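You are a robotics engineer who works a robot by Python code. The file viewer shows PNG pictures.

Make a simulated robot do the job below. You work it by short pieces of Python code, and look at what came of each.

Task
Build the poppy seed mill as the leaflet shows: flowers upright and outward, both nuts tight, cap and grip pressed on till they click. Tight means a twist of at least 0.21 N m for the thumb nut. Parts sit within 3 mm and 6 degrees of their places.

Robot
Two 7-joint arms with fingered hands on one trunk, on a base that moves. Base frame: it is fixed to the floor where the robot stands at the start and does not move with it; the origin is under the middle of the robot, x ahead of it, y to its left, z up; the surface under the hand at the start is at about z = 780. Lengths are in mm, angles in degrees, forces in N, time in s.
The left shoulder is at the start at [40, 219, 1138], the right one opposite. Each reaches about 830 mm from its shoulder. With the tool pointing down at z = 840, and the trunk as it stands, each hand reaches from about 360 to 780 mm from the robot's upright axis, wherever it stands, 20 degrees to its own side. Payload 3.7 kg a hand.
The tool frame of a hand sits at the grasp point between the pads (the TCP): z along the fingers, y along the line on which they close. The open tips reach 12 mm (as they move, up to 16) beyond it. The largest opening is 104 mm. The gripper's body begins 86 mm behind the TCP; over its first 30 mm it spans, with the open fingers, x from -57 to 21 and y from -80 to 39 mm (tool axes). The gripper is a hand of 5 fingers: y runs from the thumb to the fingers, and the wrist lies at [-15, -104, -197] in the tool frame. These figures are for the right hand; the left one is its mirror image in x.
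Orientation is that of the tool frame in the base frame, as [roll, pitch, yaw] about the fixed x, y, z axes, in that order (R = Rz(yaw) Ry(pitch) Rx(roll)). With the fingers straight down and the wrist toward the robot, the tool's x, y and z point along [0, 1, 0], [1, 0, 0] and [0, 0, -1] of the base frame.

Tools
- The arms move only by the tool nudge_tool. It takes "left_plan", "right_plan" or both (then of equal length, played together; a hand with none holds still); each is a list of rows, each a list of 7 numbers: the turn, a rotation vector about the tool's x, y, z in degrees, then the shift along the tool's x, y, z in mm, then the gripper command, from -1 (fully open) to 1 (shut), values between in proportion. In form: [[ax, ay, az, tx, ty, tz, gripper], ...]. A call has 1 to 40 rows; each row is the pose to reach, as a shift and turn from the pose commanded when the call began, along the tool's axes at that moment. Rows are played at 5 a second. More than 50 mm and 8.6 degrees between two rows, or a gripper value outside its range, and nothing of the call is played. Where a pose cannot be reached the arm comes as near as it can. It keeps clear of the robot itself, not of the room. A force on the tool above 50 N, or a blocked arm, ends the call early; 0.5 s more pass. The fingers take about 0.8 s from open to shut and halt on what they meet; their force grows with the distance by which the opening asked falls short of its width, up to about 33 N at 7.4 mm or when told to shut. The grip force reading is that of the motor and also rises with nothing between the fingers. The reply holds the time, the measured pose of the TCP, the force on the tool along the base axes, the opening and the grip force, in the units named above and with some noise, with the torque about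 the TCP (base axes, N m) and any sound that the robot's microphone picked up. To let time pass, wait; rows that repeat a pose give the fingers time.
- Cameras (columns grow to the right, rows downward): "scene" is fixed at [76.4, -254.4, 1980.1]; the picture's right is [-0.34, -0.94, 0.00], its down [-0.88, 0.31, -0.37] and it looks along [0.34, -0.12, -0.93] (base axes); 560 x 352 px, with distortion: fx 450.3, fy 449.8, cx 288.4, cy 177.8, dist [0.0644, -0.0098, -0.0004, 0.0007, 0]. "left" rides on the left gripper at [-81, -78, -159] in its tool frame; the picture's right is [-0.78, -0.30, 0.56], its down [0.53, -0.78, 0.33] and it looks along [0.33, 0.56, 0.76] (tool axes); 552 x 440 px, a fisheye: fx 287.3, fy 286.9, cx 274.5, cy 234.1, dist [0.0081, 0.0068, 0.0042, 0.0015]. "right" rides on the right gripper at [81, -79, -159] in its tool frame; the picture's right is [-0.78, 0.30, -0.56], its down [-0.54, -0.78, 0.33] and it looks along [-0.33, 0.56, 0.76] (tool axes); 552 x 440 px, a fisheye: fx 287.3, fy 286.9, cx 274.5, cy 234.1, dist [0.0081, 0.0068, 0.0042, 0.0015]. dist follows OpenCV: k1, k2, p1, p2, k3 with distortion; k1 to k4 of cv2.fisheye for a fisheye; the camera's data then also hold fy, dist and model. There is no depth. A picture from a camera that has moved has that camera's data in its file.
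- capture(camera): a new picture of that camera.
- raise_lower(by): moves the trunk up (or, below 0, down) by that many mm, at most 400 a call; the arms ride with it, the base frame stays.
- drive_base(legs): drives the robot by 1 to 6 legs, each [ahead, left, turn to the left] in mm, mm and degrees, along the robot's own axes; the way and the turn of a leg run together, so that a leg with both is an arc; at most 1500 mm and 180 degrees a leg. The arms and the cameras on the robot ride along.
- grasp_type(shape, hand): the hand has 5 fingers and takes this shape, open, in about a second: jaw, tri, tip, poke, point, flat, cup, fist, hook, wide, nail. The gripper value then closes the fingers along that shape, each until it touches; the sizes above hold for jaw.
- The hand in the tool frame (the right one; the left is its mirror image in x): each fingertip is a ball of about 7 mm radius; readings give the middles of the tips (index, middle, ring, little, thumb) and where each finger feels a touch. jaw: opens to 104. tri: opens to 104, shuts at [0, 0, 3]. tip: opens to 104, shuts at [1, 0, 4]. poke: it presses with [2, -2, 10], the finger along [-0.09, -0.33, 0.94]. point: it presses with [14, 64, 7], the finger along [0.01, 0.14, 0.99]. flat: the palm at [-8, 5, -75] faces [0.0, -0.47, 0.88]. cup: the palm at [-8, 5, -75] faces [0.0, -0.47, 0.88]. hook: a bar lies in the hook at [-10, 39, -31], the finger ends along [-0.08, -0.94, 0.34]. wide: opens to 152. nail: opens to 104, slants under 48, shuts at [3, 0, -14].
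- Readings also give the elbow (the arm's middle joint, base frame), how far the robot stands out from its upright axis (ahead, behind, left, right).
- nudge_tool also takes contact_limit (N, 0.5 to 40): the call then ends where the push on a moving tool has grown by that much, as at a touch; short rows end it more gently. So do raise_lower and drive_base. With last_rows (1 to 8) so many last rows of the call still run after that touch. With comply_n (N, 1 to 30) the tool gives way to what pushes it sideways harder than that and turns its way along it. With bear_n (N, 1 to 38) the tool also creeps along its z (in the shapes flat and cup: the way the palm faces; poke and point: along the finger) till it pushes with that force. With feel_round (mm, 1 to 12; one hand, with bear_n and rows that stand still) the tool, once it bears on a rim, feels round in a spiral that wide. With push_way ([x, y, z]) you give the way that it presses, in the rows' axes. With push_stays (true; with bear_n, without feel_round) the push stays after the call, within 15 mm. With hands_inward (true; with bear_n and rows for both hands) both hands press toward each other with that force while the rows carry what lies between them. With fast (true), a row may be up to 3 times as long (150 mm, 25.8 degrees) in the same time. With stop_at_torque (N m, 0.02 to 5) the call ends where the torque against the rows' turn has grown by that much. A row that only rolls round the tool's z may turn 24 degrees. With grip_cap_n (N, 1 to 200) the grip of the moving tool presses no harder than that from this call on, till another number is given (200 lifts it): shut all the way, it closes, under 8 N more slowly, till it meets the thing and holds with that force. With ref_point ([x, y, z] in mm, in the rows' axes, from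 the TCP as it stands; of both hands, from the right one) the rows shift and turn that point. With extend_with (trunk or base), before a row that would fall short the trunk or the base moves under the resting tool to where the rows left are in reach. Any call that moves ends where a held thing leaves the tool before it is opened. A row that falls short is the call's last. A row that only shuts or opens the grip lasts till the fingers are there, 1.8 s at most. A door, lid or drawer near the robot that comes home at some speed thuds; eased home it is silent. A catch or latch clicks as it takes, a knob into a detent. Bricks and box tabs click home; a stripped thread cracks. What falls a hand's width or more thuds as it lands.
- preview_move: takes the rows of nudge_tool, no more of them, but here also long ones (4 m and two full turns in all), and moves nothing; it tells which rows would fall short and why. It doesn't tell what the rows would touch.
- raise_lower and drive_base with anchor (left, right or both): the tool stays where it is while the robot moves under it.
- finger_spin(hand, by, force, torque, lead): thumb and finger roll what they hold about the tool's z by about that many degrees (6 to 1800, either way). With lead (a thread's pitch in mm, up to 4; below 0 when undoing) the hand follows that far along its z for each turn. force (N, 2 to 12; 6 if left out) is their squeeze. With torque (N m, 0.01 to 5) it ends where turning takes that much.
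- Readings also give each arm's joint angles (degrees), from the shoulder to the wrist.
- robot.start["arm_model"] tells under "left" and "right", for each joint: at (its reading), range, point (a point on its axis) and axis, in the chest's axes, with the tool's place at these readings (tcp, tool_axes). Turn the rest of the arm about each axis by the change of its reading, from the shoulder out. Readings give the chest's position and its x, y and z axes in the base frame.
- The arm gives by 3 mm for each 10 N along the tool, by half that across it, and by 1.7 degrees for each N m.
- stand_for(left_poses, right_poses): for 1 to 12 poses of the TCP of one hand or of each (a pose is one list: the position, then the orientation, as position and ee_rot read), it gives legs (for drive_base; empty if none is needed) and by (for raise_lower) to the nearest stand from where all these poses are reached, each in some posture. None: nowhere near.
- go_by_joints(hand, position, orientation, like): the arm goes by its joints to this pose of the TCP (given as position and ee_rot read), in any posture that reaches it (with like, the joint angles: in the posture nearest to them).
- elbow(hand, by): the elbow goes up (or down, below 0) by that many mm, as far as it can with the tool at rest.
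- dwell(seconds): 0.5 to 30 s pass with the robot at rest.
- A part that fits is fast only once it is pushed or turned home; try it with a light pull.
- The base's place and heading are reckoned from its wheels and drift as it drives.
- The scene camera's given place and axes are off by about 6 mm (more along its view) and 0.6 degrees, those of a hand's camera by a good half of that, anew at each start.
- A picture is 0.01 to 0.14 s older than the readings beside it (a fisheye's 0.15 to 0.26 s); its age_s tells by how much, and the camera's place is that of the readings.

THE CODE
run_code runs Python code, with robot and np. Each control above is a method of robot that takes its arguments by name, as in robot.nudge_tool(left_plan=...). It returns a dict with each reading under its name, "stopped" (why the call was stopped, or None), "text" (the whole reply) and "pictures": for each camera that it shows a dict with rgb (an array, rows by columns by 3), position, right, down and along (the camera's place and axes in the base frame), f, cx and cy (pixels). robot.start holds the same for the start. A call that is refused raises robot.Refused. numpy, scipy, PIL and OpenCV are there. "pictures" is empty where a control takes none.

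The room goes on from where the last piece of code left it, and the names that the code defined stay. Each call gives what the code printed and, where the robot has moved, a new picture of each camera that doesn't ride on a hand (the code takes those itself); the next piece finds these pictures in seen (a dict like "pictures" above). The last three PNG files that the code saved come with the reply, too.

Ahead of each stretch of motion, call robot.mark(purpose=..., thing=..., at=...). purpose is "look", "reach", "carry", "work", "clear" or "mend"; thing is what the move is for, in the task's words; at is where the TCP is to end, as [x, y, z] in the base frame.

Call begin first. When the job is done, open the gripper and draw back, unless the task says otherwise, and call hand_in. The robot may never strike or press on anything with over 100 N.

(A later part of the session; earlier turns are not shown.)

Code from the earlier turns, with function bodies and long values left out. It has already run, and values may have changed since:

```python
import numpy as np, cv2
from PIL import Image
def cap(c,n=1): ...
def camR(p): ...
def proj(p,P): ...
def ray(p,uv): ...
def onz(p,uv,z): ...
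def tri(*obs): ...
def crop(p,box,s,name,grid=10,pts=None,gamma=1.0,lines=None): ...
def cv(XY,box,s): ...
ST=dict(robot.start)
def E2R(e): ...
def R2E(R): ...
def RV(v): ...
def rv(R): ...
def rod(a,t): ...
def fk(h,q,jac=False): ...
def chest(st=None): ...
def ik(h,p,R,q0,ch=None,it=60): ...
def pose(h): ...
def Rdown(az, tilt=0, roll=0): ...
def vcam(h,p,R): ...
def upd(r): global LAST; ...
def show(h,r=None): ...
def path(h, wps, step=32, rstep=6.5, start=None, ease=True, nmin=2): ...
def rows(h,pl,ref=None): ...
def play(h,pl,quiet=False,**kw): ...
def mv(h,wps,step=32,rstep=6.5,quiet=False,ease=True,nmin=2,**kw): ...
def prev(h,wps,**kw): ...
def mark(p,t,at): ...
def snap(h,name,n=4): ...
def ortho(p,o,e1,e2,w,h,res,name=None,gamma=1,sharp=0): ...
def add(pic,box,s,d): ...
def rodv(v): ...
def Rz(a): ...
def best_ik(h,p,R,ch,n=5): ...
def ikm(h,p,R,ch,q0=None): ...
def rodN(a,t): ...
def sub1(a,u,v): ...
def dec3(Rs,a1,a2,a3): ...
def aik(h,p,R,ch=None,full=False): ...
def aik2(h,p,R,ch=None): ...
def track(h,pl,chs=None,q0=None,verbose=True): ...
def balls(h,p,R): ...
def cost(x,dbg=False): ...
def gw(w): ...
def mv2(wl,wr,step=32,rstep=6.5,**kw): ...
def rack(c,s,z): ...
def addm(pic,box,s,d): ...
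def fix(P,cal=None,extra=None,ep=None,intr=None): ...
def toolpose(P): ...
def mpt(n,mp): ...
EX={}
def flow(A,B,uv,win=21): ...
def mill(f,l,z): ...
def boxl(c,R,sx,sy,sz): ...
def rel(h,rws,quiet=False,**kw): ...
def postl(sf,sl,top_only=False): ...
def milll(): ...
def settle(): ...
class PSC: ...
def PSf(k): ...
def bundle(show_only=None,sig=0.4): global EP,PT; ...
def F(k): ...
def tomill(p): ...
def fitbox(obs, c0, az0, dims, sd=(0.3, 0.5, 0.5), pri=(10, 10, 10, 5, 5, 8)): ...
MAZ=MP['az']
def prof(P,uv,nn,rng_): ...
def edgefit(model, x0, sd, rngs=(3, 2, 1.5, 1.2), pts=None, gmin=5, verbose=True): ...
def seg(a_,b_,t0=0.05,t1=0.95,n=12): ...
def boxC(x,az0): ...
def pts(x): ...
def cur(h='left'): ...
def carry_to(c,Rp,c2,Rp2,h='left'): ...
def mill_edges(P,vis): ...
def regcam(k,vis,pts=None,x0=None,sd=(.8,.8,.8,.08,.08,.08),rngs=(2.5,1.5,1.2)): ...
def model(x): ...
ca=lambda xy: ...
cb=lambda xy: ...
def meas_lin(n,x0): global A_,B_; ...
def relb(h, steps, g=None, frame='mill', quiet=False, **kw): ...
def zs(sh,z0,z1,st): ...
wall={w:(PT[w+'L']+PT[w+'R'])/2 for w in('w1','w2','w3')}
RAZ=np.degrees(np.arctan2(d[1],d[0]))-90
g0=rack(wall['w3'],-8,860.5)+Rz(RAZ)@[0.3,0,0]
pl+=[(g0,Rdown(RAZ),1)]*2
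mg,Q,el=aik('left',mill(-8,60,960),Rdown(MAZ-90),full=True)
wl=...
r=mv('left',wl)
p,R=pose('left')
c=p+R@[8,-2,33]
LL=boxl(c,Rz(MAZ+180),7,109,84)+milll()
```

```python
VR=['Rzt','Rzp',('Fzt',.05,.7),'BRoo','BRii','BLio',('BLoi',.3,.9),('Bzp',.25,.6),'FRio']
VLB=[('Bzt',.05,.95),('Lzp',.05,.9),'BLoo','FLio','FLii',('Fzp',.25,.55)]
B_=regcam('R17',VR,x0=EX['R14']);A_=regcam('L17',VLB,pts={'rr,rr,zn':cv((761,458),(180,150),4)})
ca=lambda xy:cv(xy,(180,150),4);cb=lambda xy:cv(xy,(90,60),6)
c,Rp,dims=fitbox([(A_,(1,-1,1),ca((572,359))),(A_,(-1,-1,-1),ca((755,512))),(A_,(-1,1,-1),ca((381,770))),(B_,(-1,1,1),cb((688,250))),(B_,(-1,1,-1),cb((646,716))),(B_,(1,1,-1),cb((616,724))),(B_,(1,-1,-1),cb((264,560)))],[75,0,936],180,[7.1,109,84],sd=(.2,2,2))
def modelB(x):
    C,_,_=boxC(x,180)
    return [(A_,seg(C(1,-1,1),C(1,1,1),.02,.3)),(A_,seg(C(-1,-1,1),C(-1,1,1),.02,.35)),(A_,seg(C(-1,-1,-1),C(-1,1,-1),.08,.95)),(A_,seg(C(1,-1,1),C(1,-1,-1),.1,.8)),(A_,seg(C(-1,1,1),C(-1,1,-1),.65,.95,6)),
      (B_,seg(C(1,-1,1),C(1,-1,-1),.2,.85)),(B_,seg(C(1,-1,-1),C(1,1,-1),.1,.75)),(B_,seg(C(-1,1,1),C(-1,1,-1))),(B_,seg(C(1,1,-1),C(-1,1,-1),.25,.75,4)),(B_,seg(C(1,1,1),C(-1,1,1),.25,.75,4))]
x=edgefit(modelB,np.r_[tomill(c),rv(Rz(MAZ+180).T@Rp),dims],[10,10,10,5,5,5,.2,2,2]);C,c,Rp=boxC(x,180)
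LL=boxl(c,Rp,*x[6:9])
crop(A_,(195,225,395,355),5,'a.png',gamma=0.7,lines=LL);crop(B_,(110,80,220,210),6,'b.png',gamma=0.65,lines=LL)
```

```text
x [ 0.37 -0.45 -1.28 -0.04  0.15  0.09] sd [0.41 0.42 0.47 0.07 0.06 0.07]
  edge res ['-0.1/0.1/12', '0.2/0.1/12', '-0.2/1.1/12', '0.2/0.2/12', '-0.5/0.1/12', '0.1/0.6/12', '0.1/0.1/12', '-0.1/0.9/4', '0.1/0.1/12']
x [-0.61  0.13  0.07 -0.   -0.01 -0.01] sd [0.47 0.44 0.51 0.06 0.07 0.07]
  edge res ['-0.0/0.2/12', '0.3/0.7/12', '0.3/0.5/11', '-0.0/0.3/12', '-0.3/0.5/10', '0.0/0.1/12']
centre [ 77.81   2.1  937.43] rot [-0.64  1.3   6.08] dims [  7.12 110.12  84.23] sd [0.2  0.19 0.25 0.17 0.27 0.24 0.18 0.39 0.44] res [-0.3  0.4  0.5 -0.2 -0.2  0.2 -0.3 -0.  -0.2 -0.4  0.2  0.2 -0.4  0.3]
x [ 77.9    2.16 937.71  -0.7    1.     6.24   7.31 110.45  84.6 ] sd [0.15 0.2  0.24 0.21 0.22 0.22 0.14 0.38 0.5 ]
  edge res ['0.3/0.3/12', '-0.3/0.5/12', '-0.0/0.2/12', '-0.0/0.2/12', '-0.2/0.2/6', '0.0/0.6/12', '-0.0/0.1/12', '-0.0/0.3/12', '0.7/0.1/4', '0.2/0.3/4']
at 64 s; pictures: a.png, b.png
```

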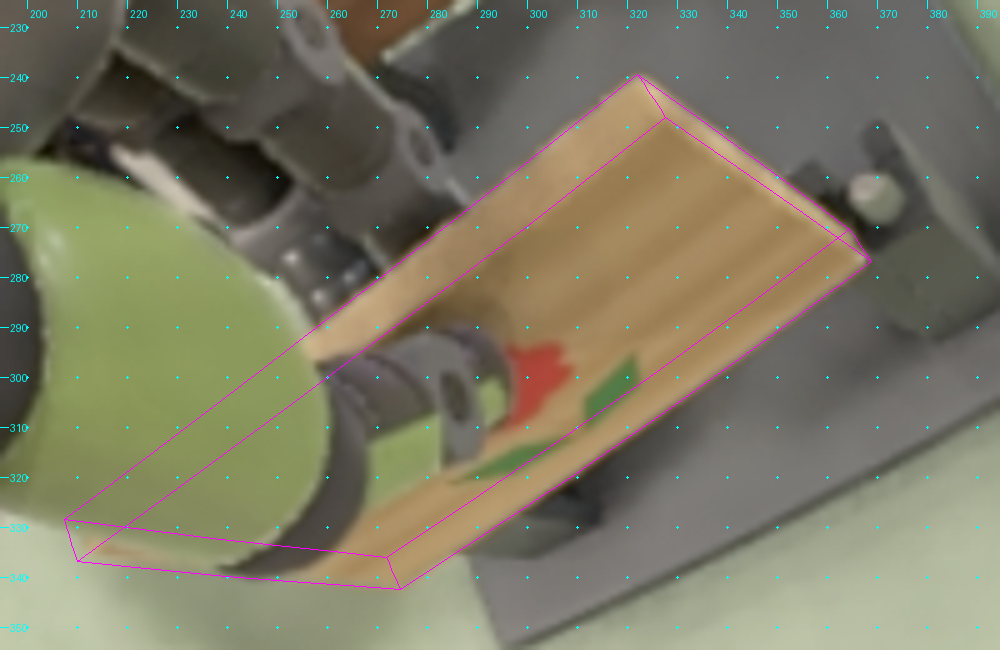

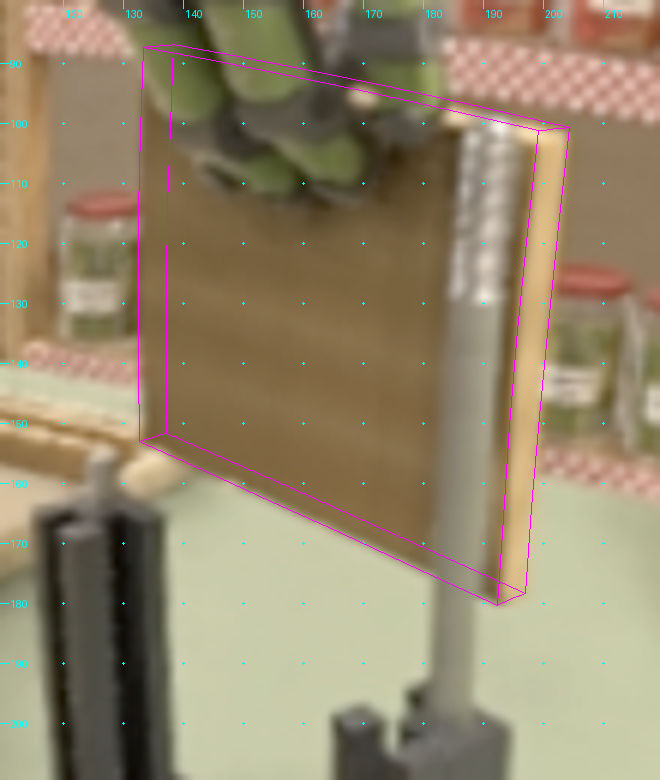

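```python
WD=[7.2,110.3,84.5]
tp,tR=carry_to(c,Rp,mill(59.7,0,880+42.3+3.5),Rz(MAZ+180));print(tomill(tp),R2E(tR))
r=mv('left',[(tp+[0,0,10],tR),(tp,tR)],step=7,rstep=2.5);settle();print(ST['left_fingertips'])
def meas_wall(n,model,az0,VL_,x0,show_=True,ca_=None,cb_=None,VR_=None):
    global A_,B_,EXR
    snap('left','L'+n,8);snap('right','R'+n,8)
    B_=regcam('R'+n,VR_ or VR,x0=EXR);EXR=EX['R'+n];A_=regcam('L'+n,VL_)
    x=edgefit(model,np.r_[x0,WD],[10,10,10,5,5,5,.1,.2,.3]);C,c,Rp=boxC(x,az0)
    print('bottom ends',tomill(C(0,-1,-1)),tomill(C(0,1,-1)))
    if show_:
        LL=boxl(c,Rp,*x[6:9]);crop(A_,ca_ or (195,225,395,355),5,'a.png',gamma=0.7,lines=LL+milll());crop(B_,cb_ or (110,90,220,220),6,'b.png',gamma=0.65,lines=LL)
    return x,c,Rp
EXR=EX['R17']
def modelB(x):
    C,_,_=boxC(x,180)
    return [(A_,seg(C(1,-1,1),C(1,1,1),.02,.3)),(A_,seg(C(-1,-1,1),C(-1,1,1),.02,.35)),(A_,seg(C(-1,-1,-1),C(-1,1,-1),.08,.95)),(A_,seg(C(1,-1,1),C(1,-1,-1),.1,.8)),(A_,seg(C(-1,1,1),C(-1,1,-1),.65,.95,6)),
      (B_,seg(C(1,-1,1),C(1,-1,-1),.2,.8)),(B_,seg(C(1,-1,-1),C(1,1,-1),.2,.75)),(B_,seg(C(1,1,1),C(1,1,-1)))]
x,c,Rp=meas_wall('18',modelB,180,VLB,[59.7,0,925.8,0,0,0])
```

```text
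[ 57.03   8.98 956.95] [ 178.84   -0.95 -134.03]
t 65.1 stop None | left [460.9, -505.9, 956.1] [179.1, -0.9, -134.1] F [0.3, 0.6, -0.6] T [0.01, -0.01, -0.03] w 3.1 gf 7.9
    left_touch : [[-6.2, 2.9, 4.5], [9.6, 0.8, 4.5], [27.7, -0.7, 0.2], None, [0.2, -6.0, 2.7]]
    left joints allow a turn about the tool's z of : [230.0, -120.0]
[[-5.5, 7.6, 3.7], [11.3, 5.5, 3.5], [28.3, 5.3, -0.1], [42.5, 3.7, -12.5], [-1.4, -11.0, 3.1]]
x [ 0.27 -0.46 -1.31 -0.03  0.15  0.07] sd [0.4  0.42 0.46 0.07 0.06 0.06]
  edge res ['-0.1/0.1/12', '0.1/0.1/12', '-0.3/1.1/12', '0.2/0.2/12', '-0.5/0.1/12', '0.1/0.5/12', '0.1/0.1/12', '0.2/0.7/6', '0.1/0.1/12']
x [ 0.01  1.47  0.22 -0.06  0.03  0.05] sd [0.47 0.43 0.48 0.06 0.07 0.07]
  edge res ['0.0/0.1/12', '0.0/0.6/12', '0.4/0.6/9', '-0.0/0.3/12', '-0.2/0.4/11', '0.0/0.4/12']
x [ 60.15   0.13 925.14   0.14   0.38   0.43   7.17 110.3   84.47] sd [0.13 0.16 0.25 0.26 0.17 0.15 0.09 0.19 0.28]
  edge res ['0.0/0.4/12', '-0.1/0.5/12', '-0.0/0.2/12', '-0.0/0.1/12', '-0.4/0.2/6', '-0.1/0.3/11', '0.0/0.2/12', '-0.1/0.2/12']
bottom ends [ 60.02  55.17 882.77] [ 60.84 -55.12 883.04]
at 66 s; pictures: scene, a.png, b.png
```

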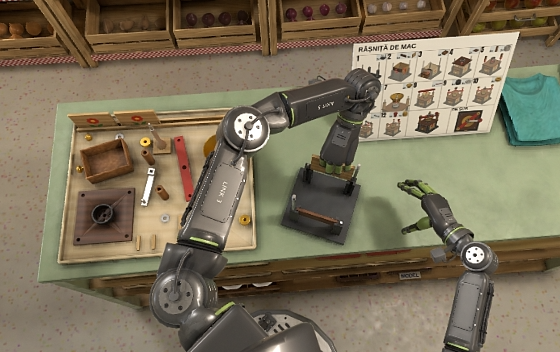

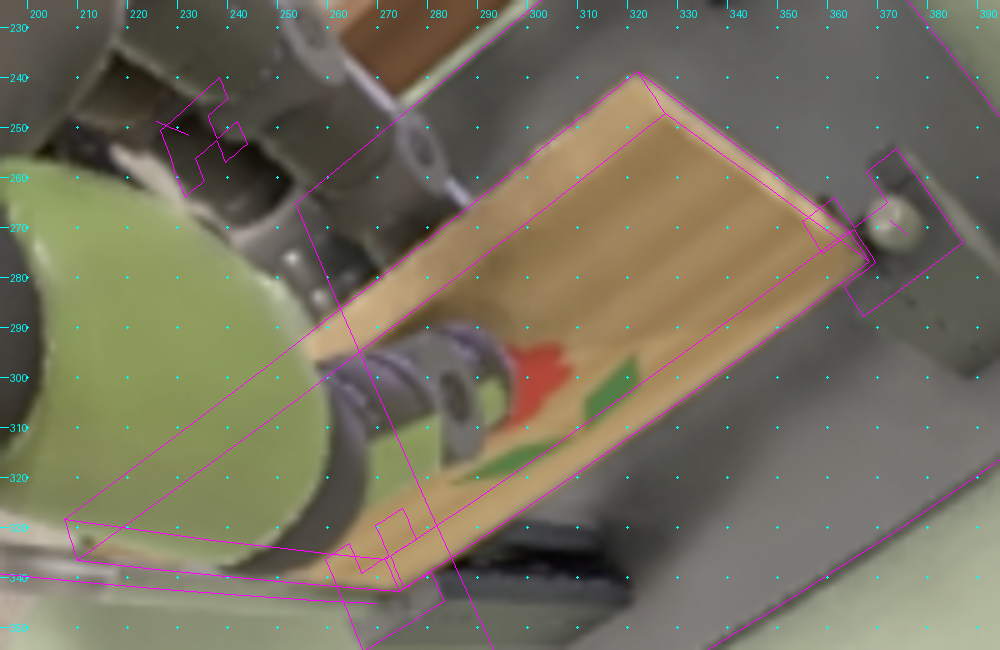

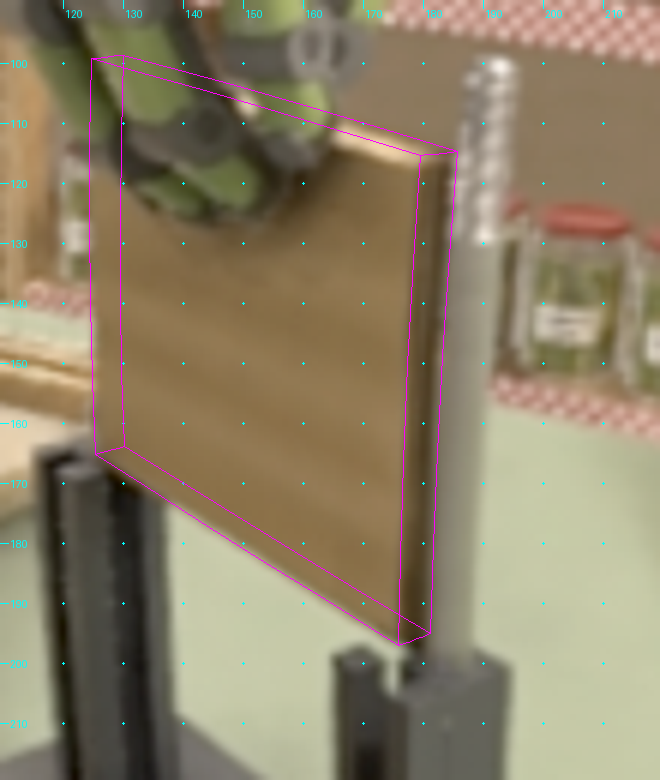

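```python
sh=[-0.55,0.0]
r=relb('left',[[*sh,-1,0,0,-.3]]+[s+[0,0,-.3] for s in zs(sh,-1,-9,2)+zs(sh,-9,-92,5)],contact_limit=4);print(tomill(pose('left')[0]))
snap('right','R19',4);snap('left','L19',4)
crop(F('L19'),(195,200,395,355),4,'a.png',gamma=0.7);crop(F('R19'),(100,130,220,290),5,'b.png',gamma=0.65)
```

```text
t 70.7 stop stopped in row 22 (left hand): the force on the tool changed by as much as was asked; the commanded pose now lies on the row's line, as far along as the tool got | left [460.1, -504.9, 868.9] [179.1, -0.9, -134.1] F [0.4, 0.9, -0.4] T [-0.01, -0.03, 0.02] w 3.5 gf 8.2
    left_touch : [[-6.0, 1.9, 2.9], [11.2, 0.0, 3.1], [26.5, -1.4, 0.0], None, [0.2, -6.7, 2.8]]
    left joints allow a turn about the tool's z of : [220.0, -120.0]
    stopped in row 22 (left hand) : the force on the tool changed by as much as was asked; the commanded pose now lies on the row's line, as far along as the tool got
[ 56.72   9.83 868.9 ]
at 71 s; pictures: scene, a.png, b.png
```

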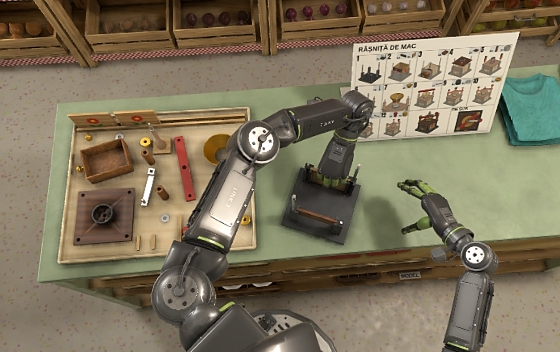

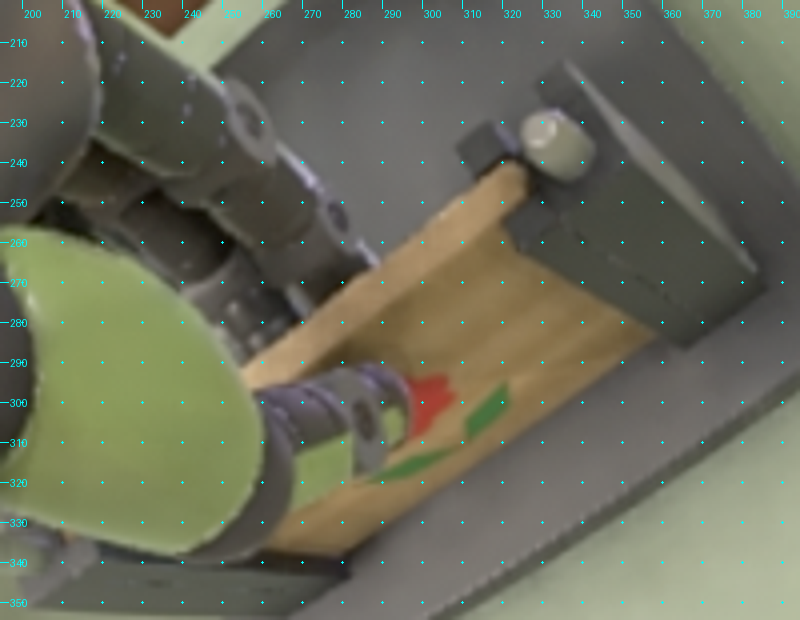

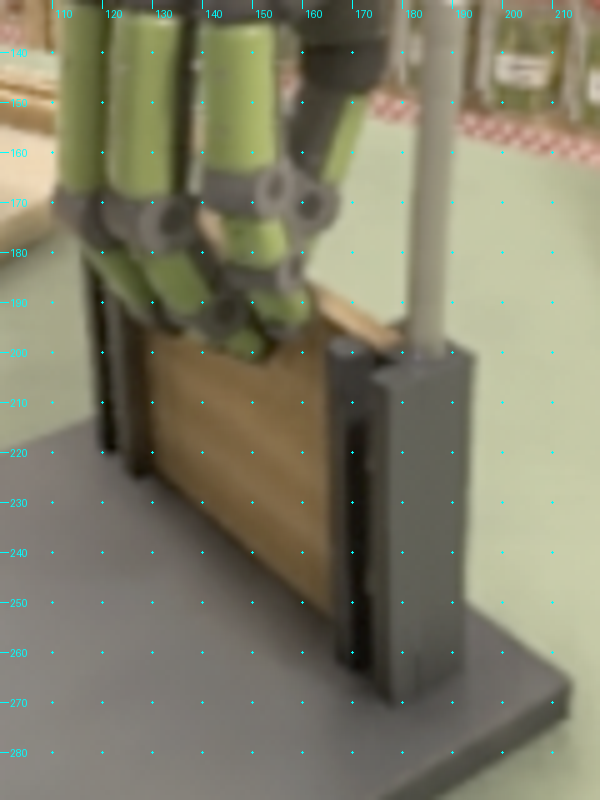

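```python
p,R=pose('left')
mark('clear','flower wall (back)',p+[0,0,50])
r=rel('left',[[0,0,0,0,0,0,gw(18)],[0,0,0,0,0,0,gw(26)]],quiet=True)
pre=rack(wall['w2'],-8,895)
wl=[(p+[0,0,40],R),(mill(75,45,965),Rdown(MAZ+155)),([610,-345,975],Rdown(55)),([780,-110,965],Rdown(RAZ+5)),(pre,Rdown(RAZ-2),gw(30))]
prev('left',wl)
mark('reach','flower wall',pre)
r=mv('left',wl,step=38,rstep=7);settle()
snap('left','L20',4)
LL=boxl(wall['w2']-[0,0,42],Rz(RAZ),7,110,84)
crop(F('L20'),(190,220,400,370),4,'a.png',gamma=0.8,lines=LL)
```

```text
32 every row is in reach
left fingertips at the last pose, as now bent (base frame): [[839.0, -84.0, 893.0], [844.0, -68.0, 893.0], [850.0, -52.0, 897.0], [856.0, -38.0, 909.0], [802.0, -66.0, 894.0]]
t 78.6 stop None | left [821.5, -73.0, 897.2] [180.0, 0.2, 72.9] F [0.1, 0.4, -0.5] T [-0.01, 0.02, 0.0] w 31.3 gf 0.1
    left joints allow a turn about the tool's z of : [0.0, -110.0]
at 79 s; pictures: scene, a.png
```

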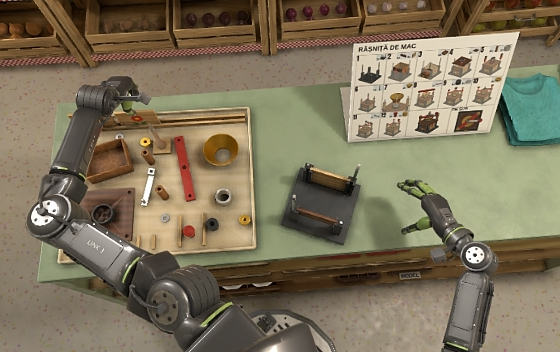

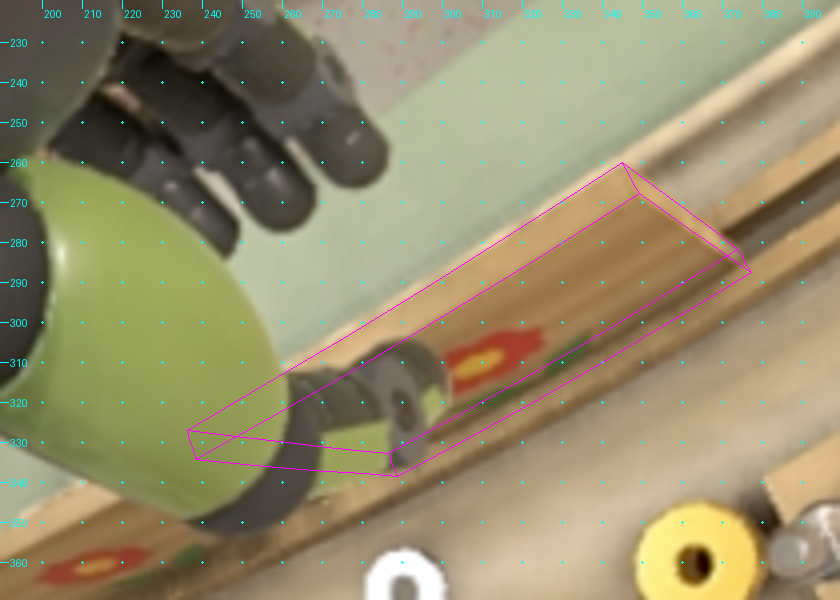

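```python
g0=rack(wall['w2'],-8,860.5)+Rz(RAZ)@[0.3,0,0];Rg=Rdown(RAZ-2)
mark('reach','flower wall',g0)
pl=path('left',[(g0,Rg,gw(24))],step=12);pl+=[(g0,Rg,1)]*2
r=play('left',pl,grip_cap_n=8);print(r['left_fingertips'])
Rh=Rdown(MAZ+90-5)
wl=[(g0+[0,0,35],Rg),([795,-160,960],Rdown(RAZ+5)),([640,-320,985],Rdown(20)),(mill(60,60,985),Rdown(40)),(mill(18,-15,980),Rh),(mill(8,-42,968),Rh)]
prev('left',wl);print([aik2('left',p,R)[0] for p,R,g in path('left',wl)])
if r['left_grip_width']<6 and r['left_touch'][4] is not None:
    mark('carry','flower wall (right)',wl[-1][0])
    r=mv('left',wl,step=36);settle();print(ST['left_fingertips'],ST['left_joint angles'])
    snap('left','L21',8);snap('right','R21',8)
    p,R=pose('left');c=p+R@[8,-3,31];LL=boxl(c,Rz(MAZ+90),*WD)+milll()
    crop(F('L21'),(180,150,430,420),4,'a.png',gamma=0.7,lines=LL,grid=20);crop(F('R21'),(30,80,230,280),5,'b.png',gamma=0.65,lines=LL)
```

```text
t 81.8 stop None | left [822.6, -70.3, 861.1] [-179.9, -0.4, 72.9] F [-0.3, 0.9, -0.1] T [0.02, 0.0, -0.06] w 3.3 gf 7.3
    left_mean force : [0.01, -0.06, 0.41]
    left_touch : [[-6.4, 3.7, 4.0], [11.3, 3.7, 4.1], [27.2, 2.2, 1.0], [42.4, 0.6, -9.7], [0.7, -5.2, 3.2]]
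    right_mean force : [0.04, 0.15, -0.22]
    left joints allow a turn about the tool's z of : [0.0, -110.0]
[[-7.1, 8.7, 3.2], [11.1, 8.2, 4.0], [26.6, 7.1, 1.3], [41.5, 5.7, -12.1], [-0.6, -10.3, 2.3]]
27 every row is in reach
left fingertips at the last pose, as now bent (base frame): [[398.0, -513.0, 964.0], [384.0, -501.0, 964.0], [372.0, -491.0, 967.0], [360.0, -481.0, 980.0], [380.0, -522.0, 965.0]]
[37, 39, 41, 43, 44, 45, 46, 45, 45, 45, 43, 39, 36, 32, 28, 21, 17, 16, 16, 15, 15, 16, 15, 15, 16, 17, 17]
t 87.6 stop None | left [386.8, -515.4, 968.9] [-179.7, 0.3, 137.2] F [1.3, -0.5, -1.1] T [0.01, 0.0, -0.01] w 1.7 gf 7.6
    left_touch : [[-6.1, 5.0, 3.8], [10.3, 3.4, 3.5], [27.4, 0.1, 0.2], None, [0.2, -4.1, 2.7]]
    left joints allow a turn about the tool's z of : [150.0, -200.0]
[[-6.3, 9.9, 4.0], [10.0, 8.2, 3.9], [26.7, 6.4, 0.0], [41.5, 5.7, -12.1], [-1.3, -10.1, 2.6]] [106.0, 22.8, -118.3, 88.0, -79.9, 105.5, -9.4]
at 88 s; pictures: scene, a.png, b.png
```

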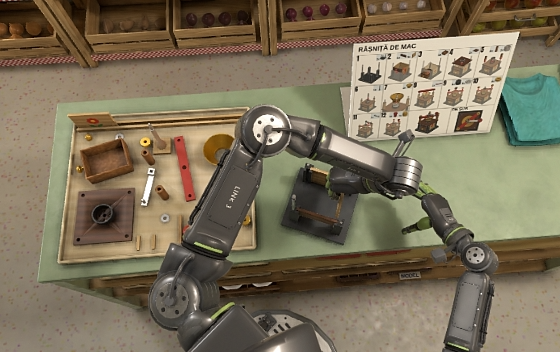

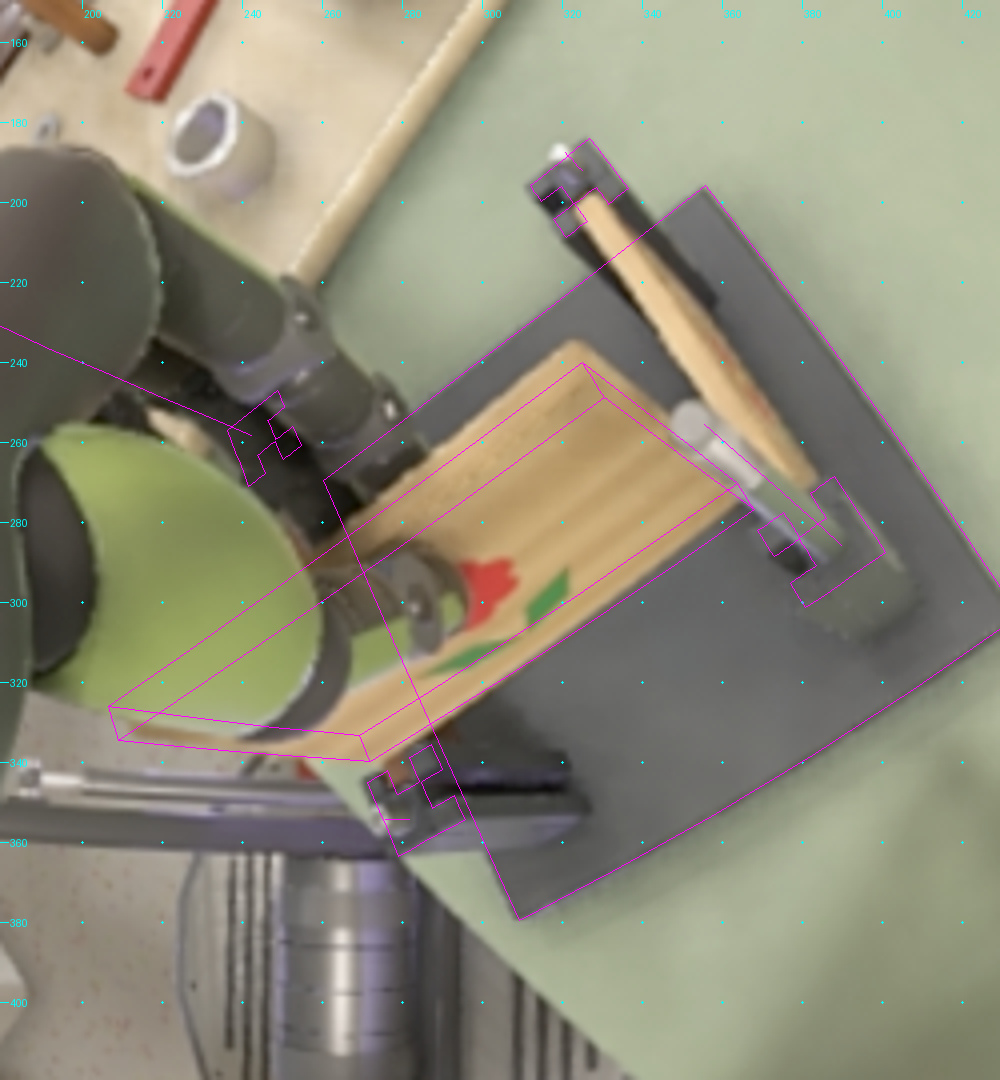

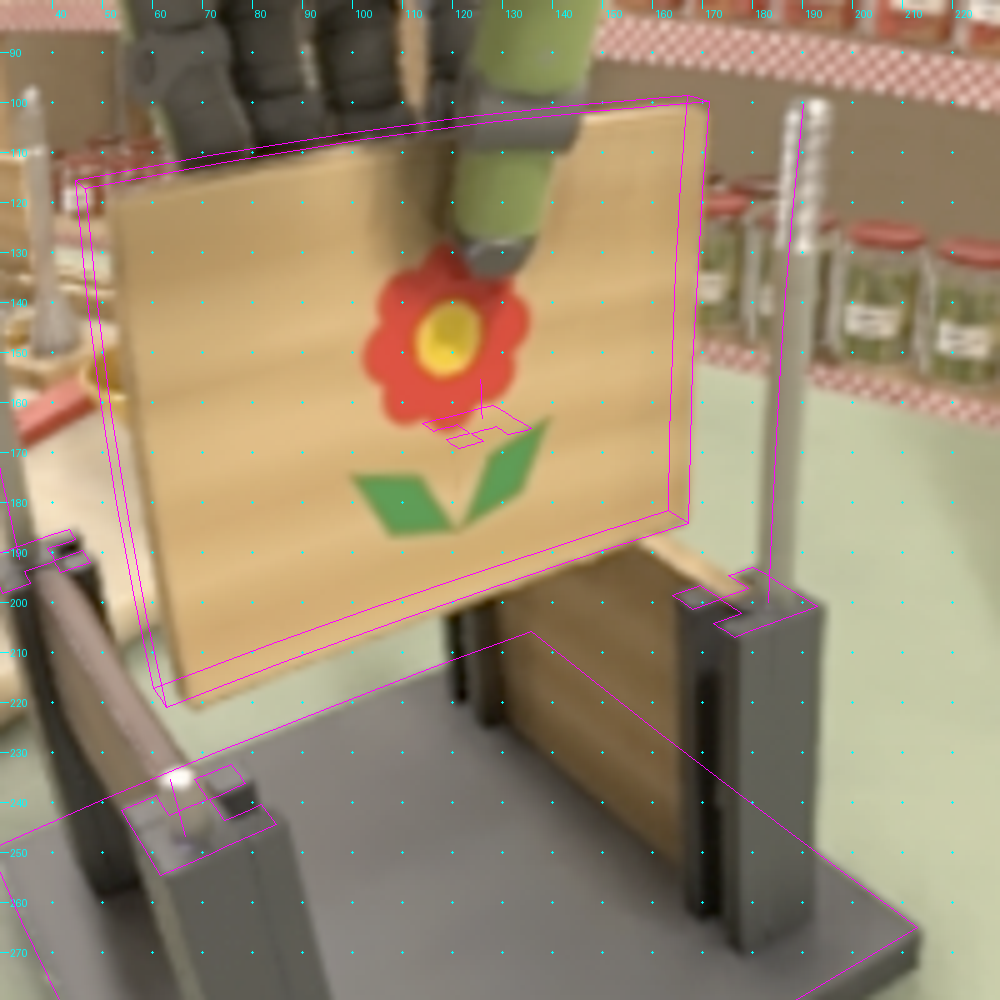

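```python
VR2=['Rzt','Rzp',('Fzt',.05,.7),'BRoo',('BRii',.05,.8),'FRio',('BLio',.02,.25)]
VLR=[('Rzt',.05,.8),('Bzp',.25,.95),('Lzp',.7,.95),'FRoo','FRio',('BLoi',.05,.4)]
B_=regcam('R21',VR2,x0=EXR,rngs=(3,2,1.2));EXR=EX['R21'];A_=regcam('L21',VLR,pts={'rr,rr,zn':cv((559,152),(180,150),4),'rr,-rr,zr':cv((692,420),(180,150),4)})
ca=lambda xy:cv(xy,(180,150),4);cb=lambda xy:cv(xy,(30,80),5)
c,Rp,dims=fitbox([(A_,(1,-1,1),ca((575,337))),(A_,(-1,1,-1),ca((368,759))),(B_,(-1,-1,1),cb((711,101))),(B_,(-1,-1,-1),cb((689,527))),(B_,(-1,1,-1),cb((193,711))),(B_,(-1,1,1),cb((116,207)))],[0,-44,936],90,WD,sd=(.1,.2,.3))
def modelR(x):
    C,_,_=boxC(x,90)
    return [(A_,seg(C(1,-1,1),C(1,1,1),.02,.3)),(A_,seg(C(-1,-1,-1),C(-1,1,-1),.12,.9)),(A_,seg(C(1,-1,1),C(1,-1,-1),.1,.45)),(A_,seg(C(-1,1,1),C(-1,1,-1),.65,.95,6)),
      (B_,seg(C(-1,-1,1),C(-1,-1,-1),.05,.9)),(B_,seg(C(-1,-1,-1),C(-1,1,-1),.15,.8)),(B_,seg(C(1,1,1),C(1,1,-1),.1,.9)),(B_,seg(C(1,1,1),C(1,-1,1),.05,.5))]
x=edgefit(modelR,np.r_[tomill(c),rv(Rz(MAZ+90).T@Rp),dims],[10,10,10,5,5,5,.1,.2,.3]);C,c,Rp=boxC(x,90)
tp,tR=carry_to(c,Rp,mill(0,-59.8,880+42.3+3.5),Rz(MAZ+90));print(tomill(tp),R2E(tR))
r=mv('left',[(tp+Rz(MAZ)@[0,6,10],tR),(tp,tR)],step=7,rstep=2.5);settle();print(ST['left_fingertips'])
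x,c,Rp=meas_wall('22',modelR,90,VLR,[0,-59.8,925.8,0,0,0],cb_=(45,95,205,265),VR_=VR2[:-1])
```

```text
x [-1.48 -0.73 -1.92  0.01  0.09  0.07] sd [0.41 0.42 0.47 0.07 0.06 0.07]
  edge res ['-0.2/0.1/12', '0.2/0.1/12', '-0.5/0.7/12', '0.2/0.2/12', '-0.4/0.1/12', '0.2/0.1/12', '0.2/0.4/12']
x [ 0.76  0.16  0.16  0.02  0.01 -0.01] sd [0.48 0.42 0.43 0.06 0.07 0.07]
  edge res ['-0.2/0.4/12', '0.0/0.1/12', '0.1/0.2/8', '-0.2/0.2/12', '-0.0/0.2/12', '0.0/0.2/12']
centre [ -1.05 -43.56 937.11] rot [-0.02 -0.6   2.74] dims [  7.2  110.29  84.46] sd [0.15 0.25 0.21 0.13 0.4  0.3  0.1  0.17 0.24] res [-0.2  0.2  1.6 -0.2  0.2  1.6 -0.  -1.3 -0.8  0.4 -0.5 -1.2]
x [ -0.92 -44.55 937.36   0.23   0.68   3.26   7.17 110.1   84.42] sd [0.09 0.14 0.14 0.19 0.21 0.2  0.1  0.14 0.21]
  edge res ['-0.0/0.2/12', '-0.1/0.1/12', '-0.0/0.1/12', '-0.7/0.4/6', '0.2/0.2/12', '0.1/0.2/12', '-0.1/0.2/12', '-0.1/0.5/12']
[  6.13 -59.09 957.28] [179.6    0.45 133.93]
t 89.3 stop None | left [377.7, -527.2, 957.0] [179.3, 0.3, 134.0] F [0.1, 0.9, -0.5] T [0.0, -0.05, 0.0] w 1.7 gf 8.5
    left_touch : [[-5.6, 6.1, 4.0], [9.9, 3.2, 3.7], [27.2, -0.2, 0.6], None, [0.0, -3.3, 3.6]]
    left joints allow a turn about the tool's z of : [140.0, -200.0]
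[[-6.3, 9.9, 4.0], [10.0, 8.2, 3.9], [26.7, 6.4, 0.0], [41.5, 5.7, -12.1], [-1.3, -10.1, 2.6]]
x [-1.65 -0.72 -2.04  0.03  0.12  0.05] sd [0.41 0.42 0.46 0.07 0.07 0.07]
  edge res ['-0.2/0.1/12', '0.2/0.1/12', '-0.1/0.9/12', '0.2/0.2/12', '-0.5/0.2/12', '0.1/0.1/12']
x [-1.02  0.87  0.27 -0.04 -0.06  0.02] sd [0.48 0.44 0.44 0.07 0.07 0.07]
  edge res ['-0.1/0.4/12', '0.0/0.1/12', '-0.1/0.3/7', '-0.2/0.1/10', '0.2/0.2/12', '-0.0/0.1/12']
x [ -0.56 -58.5  924.97   0.31  -0.01  -0.35   7.17 110.19  84.23] sd [0.1  0.16 0.16 0.2  0.22 0.2  0.1  0.15 0.23]
  edge res ['-0.1/0.2/12', '-0.4/0.2/12', '-0.1/0.5/12', '-0.4/0.2/6', '0.2/0.1/11', '0.3/0.2/12', '0.0/0.3/12', '0.1/0.5/12']
bottom ends [ 54.3  -58.83 882.56] [-55.89 -58.16 883.15]
at 90 s; pictures: scene, a.png, b.png
```

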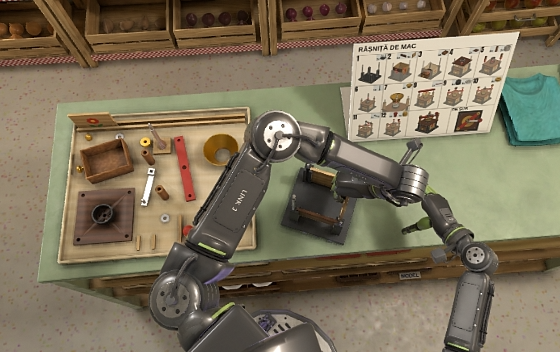

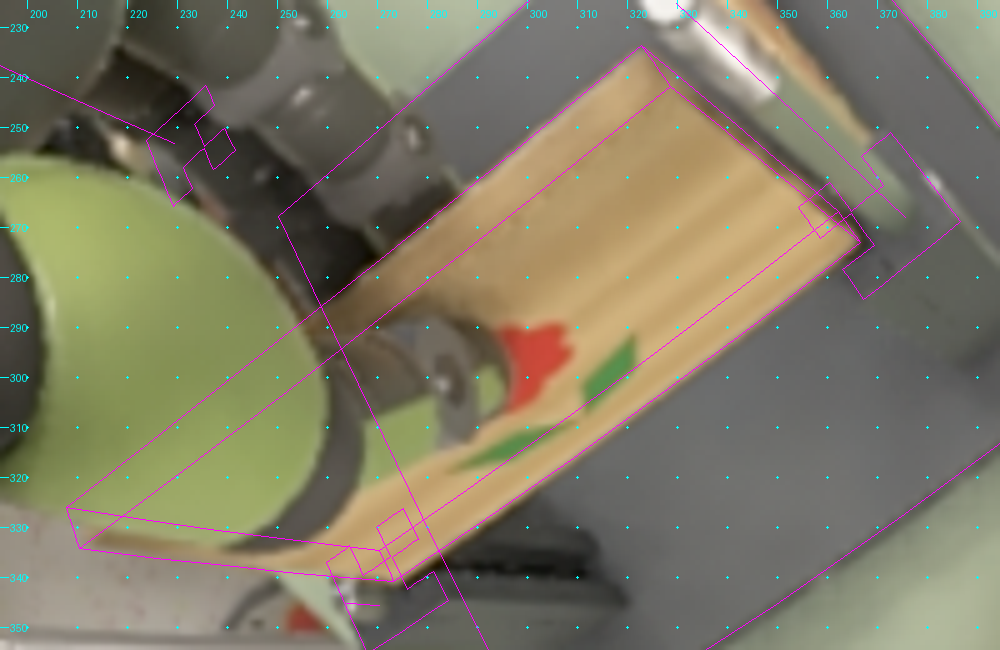

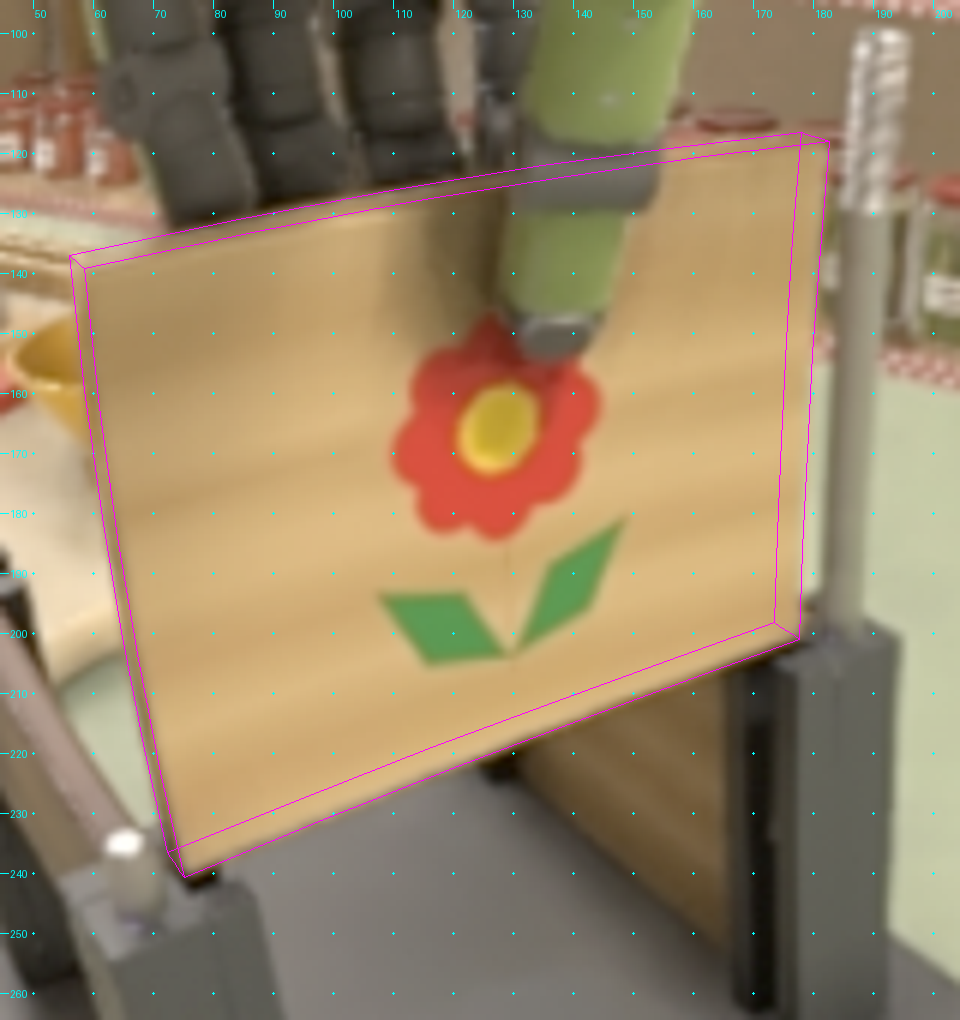

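```python
sh=[0.8,-1.3]
r=relb('left',[[*sh,0,0,0,.3],[*sh,-.5,0,0,.3]]+[s+[0,0,.3] for s in zs(sh,-.5,-9,2)+zs(sh,-9,-92,5)],contact_limit=4);print(tomill(pose('left')[0]))
snap('right','R23',4);crop(F('R23'),(30,130,220,350),4,'b.png',gamma=0.65)
```

```text
t 91.5 stop stopped in row 6 (left hand): the force on the tool changed by as much as was asked; the commanded pose now lies on the row's line, as far along as the tool got | left [376.9, -529.4, 954.3] [179.3, 0.3, 134.0] F [0.0, 1.2, 0.5] T [-0.04, -0.01, -0.04] w 1.7 gf 8.5
    left_touch : [[-6.4, 4.7, 4.1], [9.5, 2.8, 3.7], [26.9, 0.7, 0.3], None, [0.9, -4.0, 2.8]]
    left joints allow a turn about the tool's z of : [140.0, -200.0]
    stopped in row 6 (left hand) : the force on the tool changed by as much as was asked; the commanded pose now lies on the row's line, as far along as the tool got
[  6.   -60.53 954.3 ]
at 92 s; pictures: scene, b.png
```

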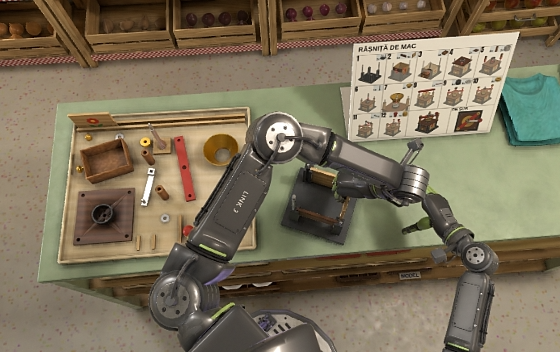

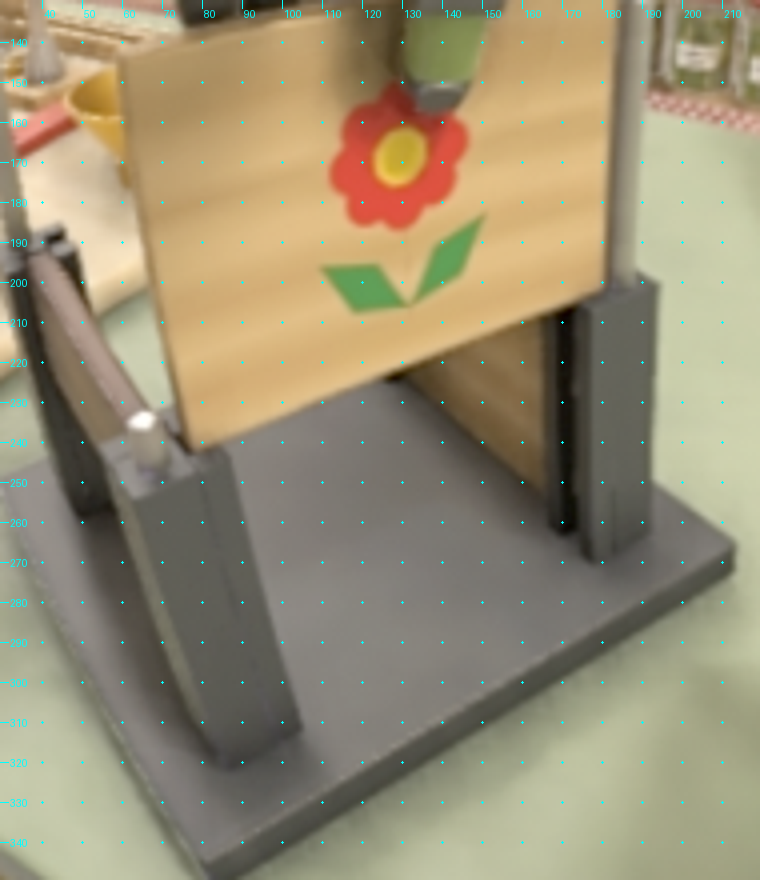

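```python
settle()
x,c,Rp=meas_wall('24',modelR,90,VLR,[0.2,-60,922.5,0,0,0],show_=False,VR_=VR2[:-1])
LL=boxl(c,Rp,*x[6:9])+milll()
im1=crop(A_,(345,250,385,295),12,None,gamma=0.6,lines=LL);im2=crop(A_,(255,320,300,360),12,None,gamma=0.6,lines=LL)
im3=crop(B_,(55,222,100,262),12,None,gamma=0.6,lines=LL);im4=crop(B_,(160,185,200,220),12,None,gamma=0.6,lines=LL)
def tile(ims,name,cols=2):
    w=max(i.width for i in ims);h=max(i.height for i in ims);T=Image.new('RGB',(w*cols,h*((len(ims)+cols-1)//cols)))
    for k,i in enumerate(ims): T.paste(i,(w*(k%cols),h*(k//cols)))
    T.save(name)
tile([im1,im2,im3,im4],'a.png')
```

```text
x [-1.72 -0.56 -1.98  0.05  0.16  0.04] sd [0.41 0.42 0.47 0.07 0.07 0.07]
  edge res ['-0.2/0.1/12', '0.1/0.1/12', '-0.4/0.7/12', '0.2/0.1/12', '-0.5/0.1/12', '0.2/0.1/12']
x [ 0.13  0.64  0.64 -0.05  0.01  0.01] sd [0.49 0.44 0.45 0.07 0.07 0.07]
  edge res ['0.1/0.6/12', '0.0/0.1/12', '-0.2/0.5/8', '-0.2/0.5/12', '0.0/0.2/12', '0.0/0.1/12']
x [  0.66 -60.01 922.8   -0.69  -0.08  -0.78   7.2  110.4   84.28] sd [0.12 0.14 0.15 0.21 0.21 0.18 0.1  0.16 0.23]
  edge res ['-0.0/0.2/12', '-0.1/0.2/12', '-0.6/1.0/8', '-0.0/0.3/6', '-0.1/0.4/12', '0.1/0.2/12', '0.1/0.3/12', '0.0/0.3/12']
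bottom ends [ 56.36 -60.7  881.32] [-54.03 -59.2  879.99]
at 92 s; pictures: scene, a.png
```

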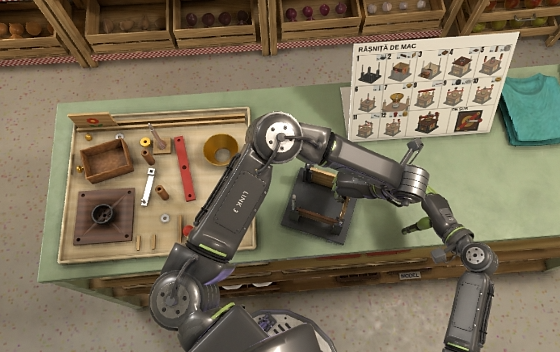

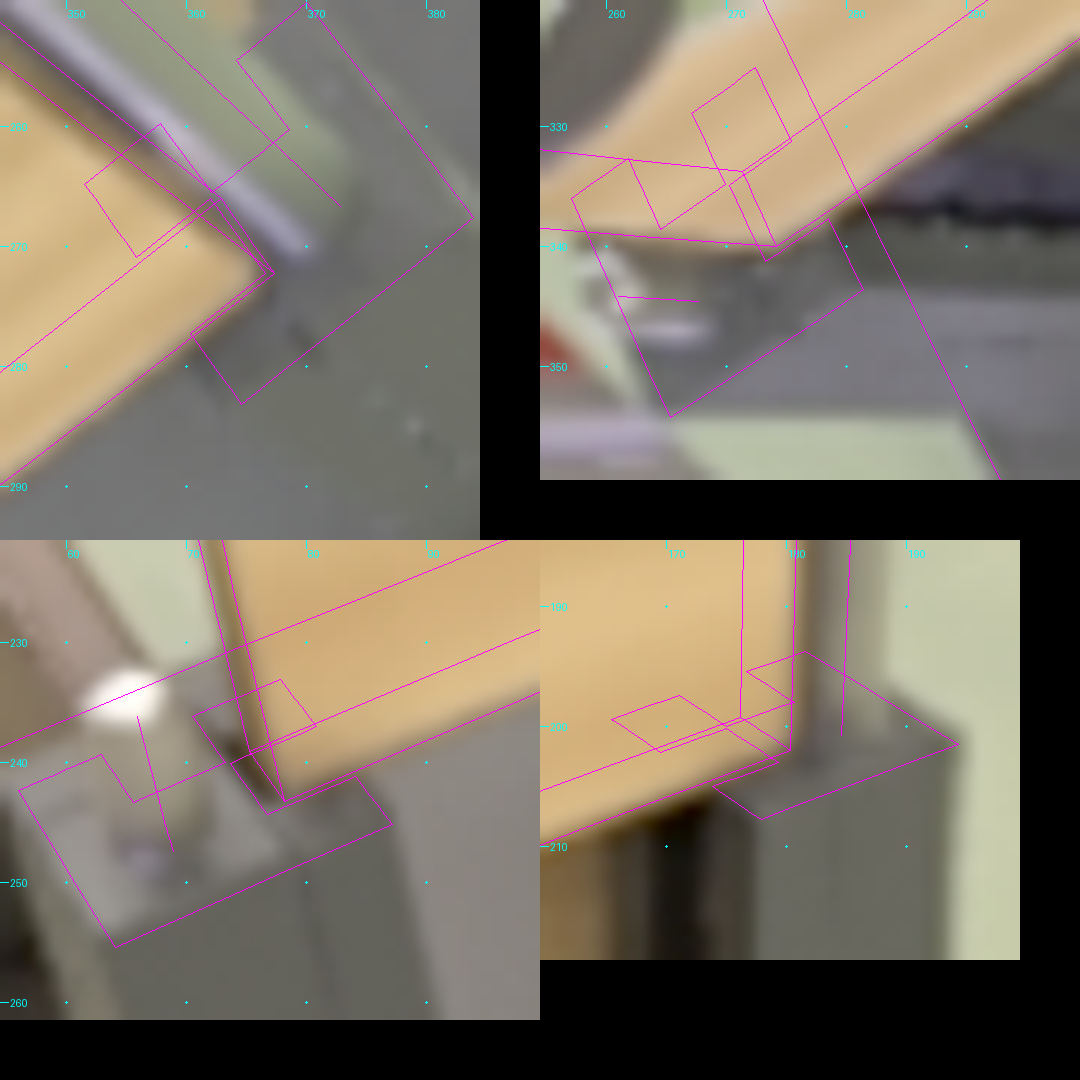

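```python
sh=[-1.1,0.2]
r=relb('left',[[*sh,.5,0,0,.8],[*sh,.5,0,0,.8]]+[s+[0,0,.8] for s in zs(sh,.5,-6,1.5)+zs(sh,-6,-89,5)],contact_limit=4);print(tomill(pose('left')[0]))
snap('right','R23',4);crop(F('R23'),(30,130,220,350),4,'b.png',gamma=0.65)
```

```text
t 93.9 stop stopped in row 7 (left hand): the force on the tool changed by as much as was asked; the commanded pose now lies on the row's line, as far along as the tool got | left [376.9, -527.8, 952.7] [179.3, 0.2, 134.9] F [-1.7, 1.7, 1.3] T [0.0, 0.01, -0.04] w 2.5 gf 7.6
    left_touch : [[-5.7, 5.0, 3.0], [11.5, 3.0, 4.1], [27.3, 0.9, 1.3], None, [0.7, -3.0, 2.9]]
    left joints allow a turn about the tool's z of : [140.0, -200.0]
    stopped in row 7 (left hand) : the force on the tool changed by as much as was asked; the commanded pose now lies on the row's line, as far along as the tool got
[  5.02 -59.26 952.7 ]
at 94 s; pictures: scene, b.png
```

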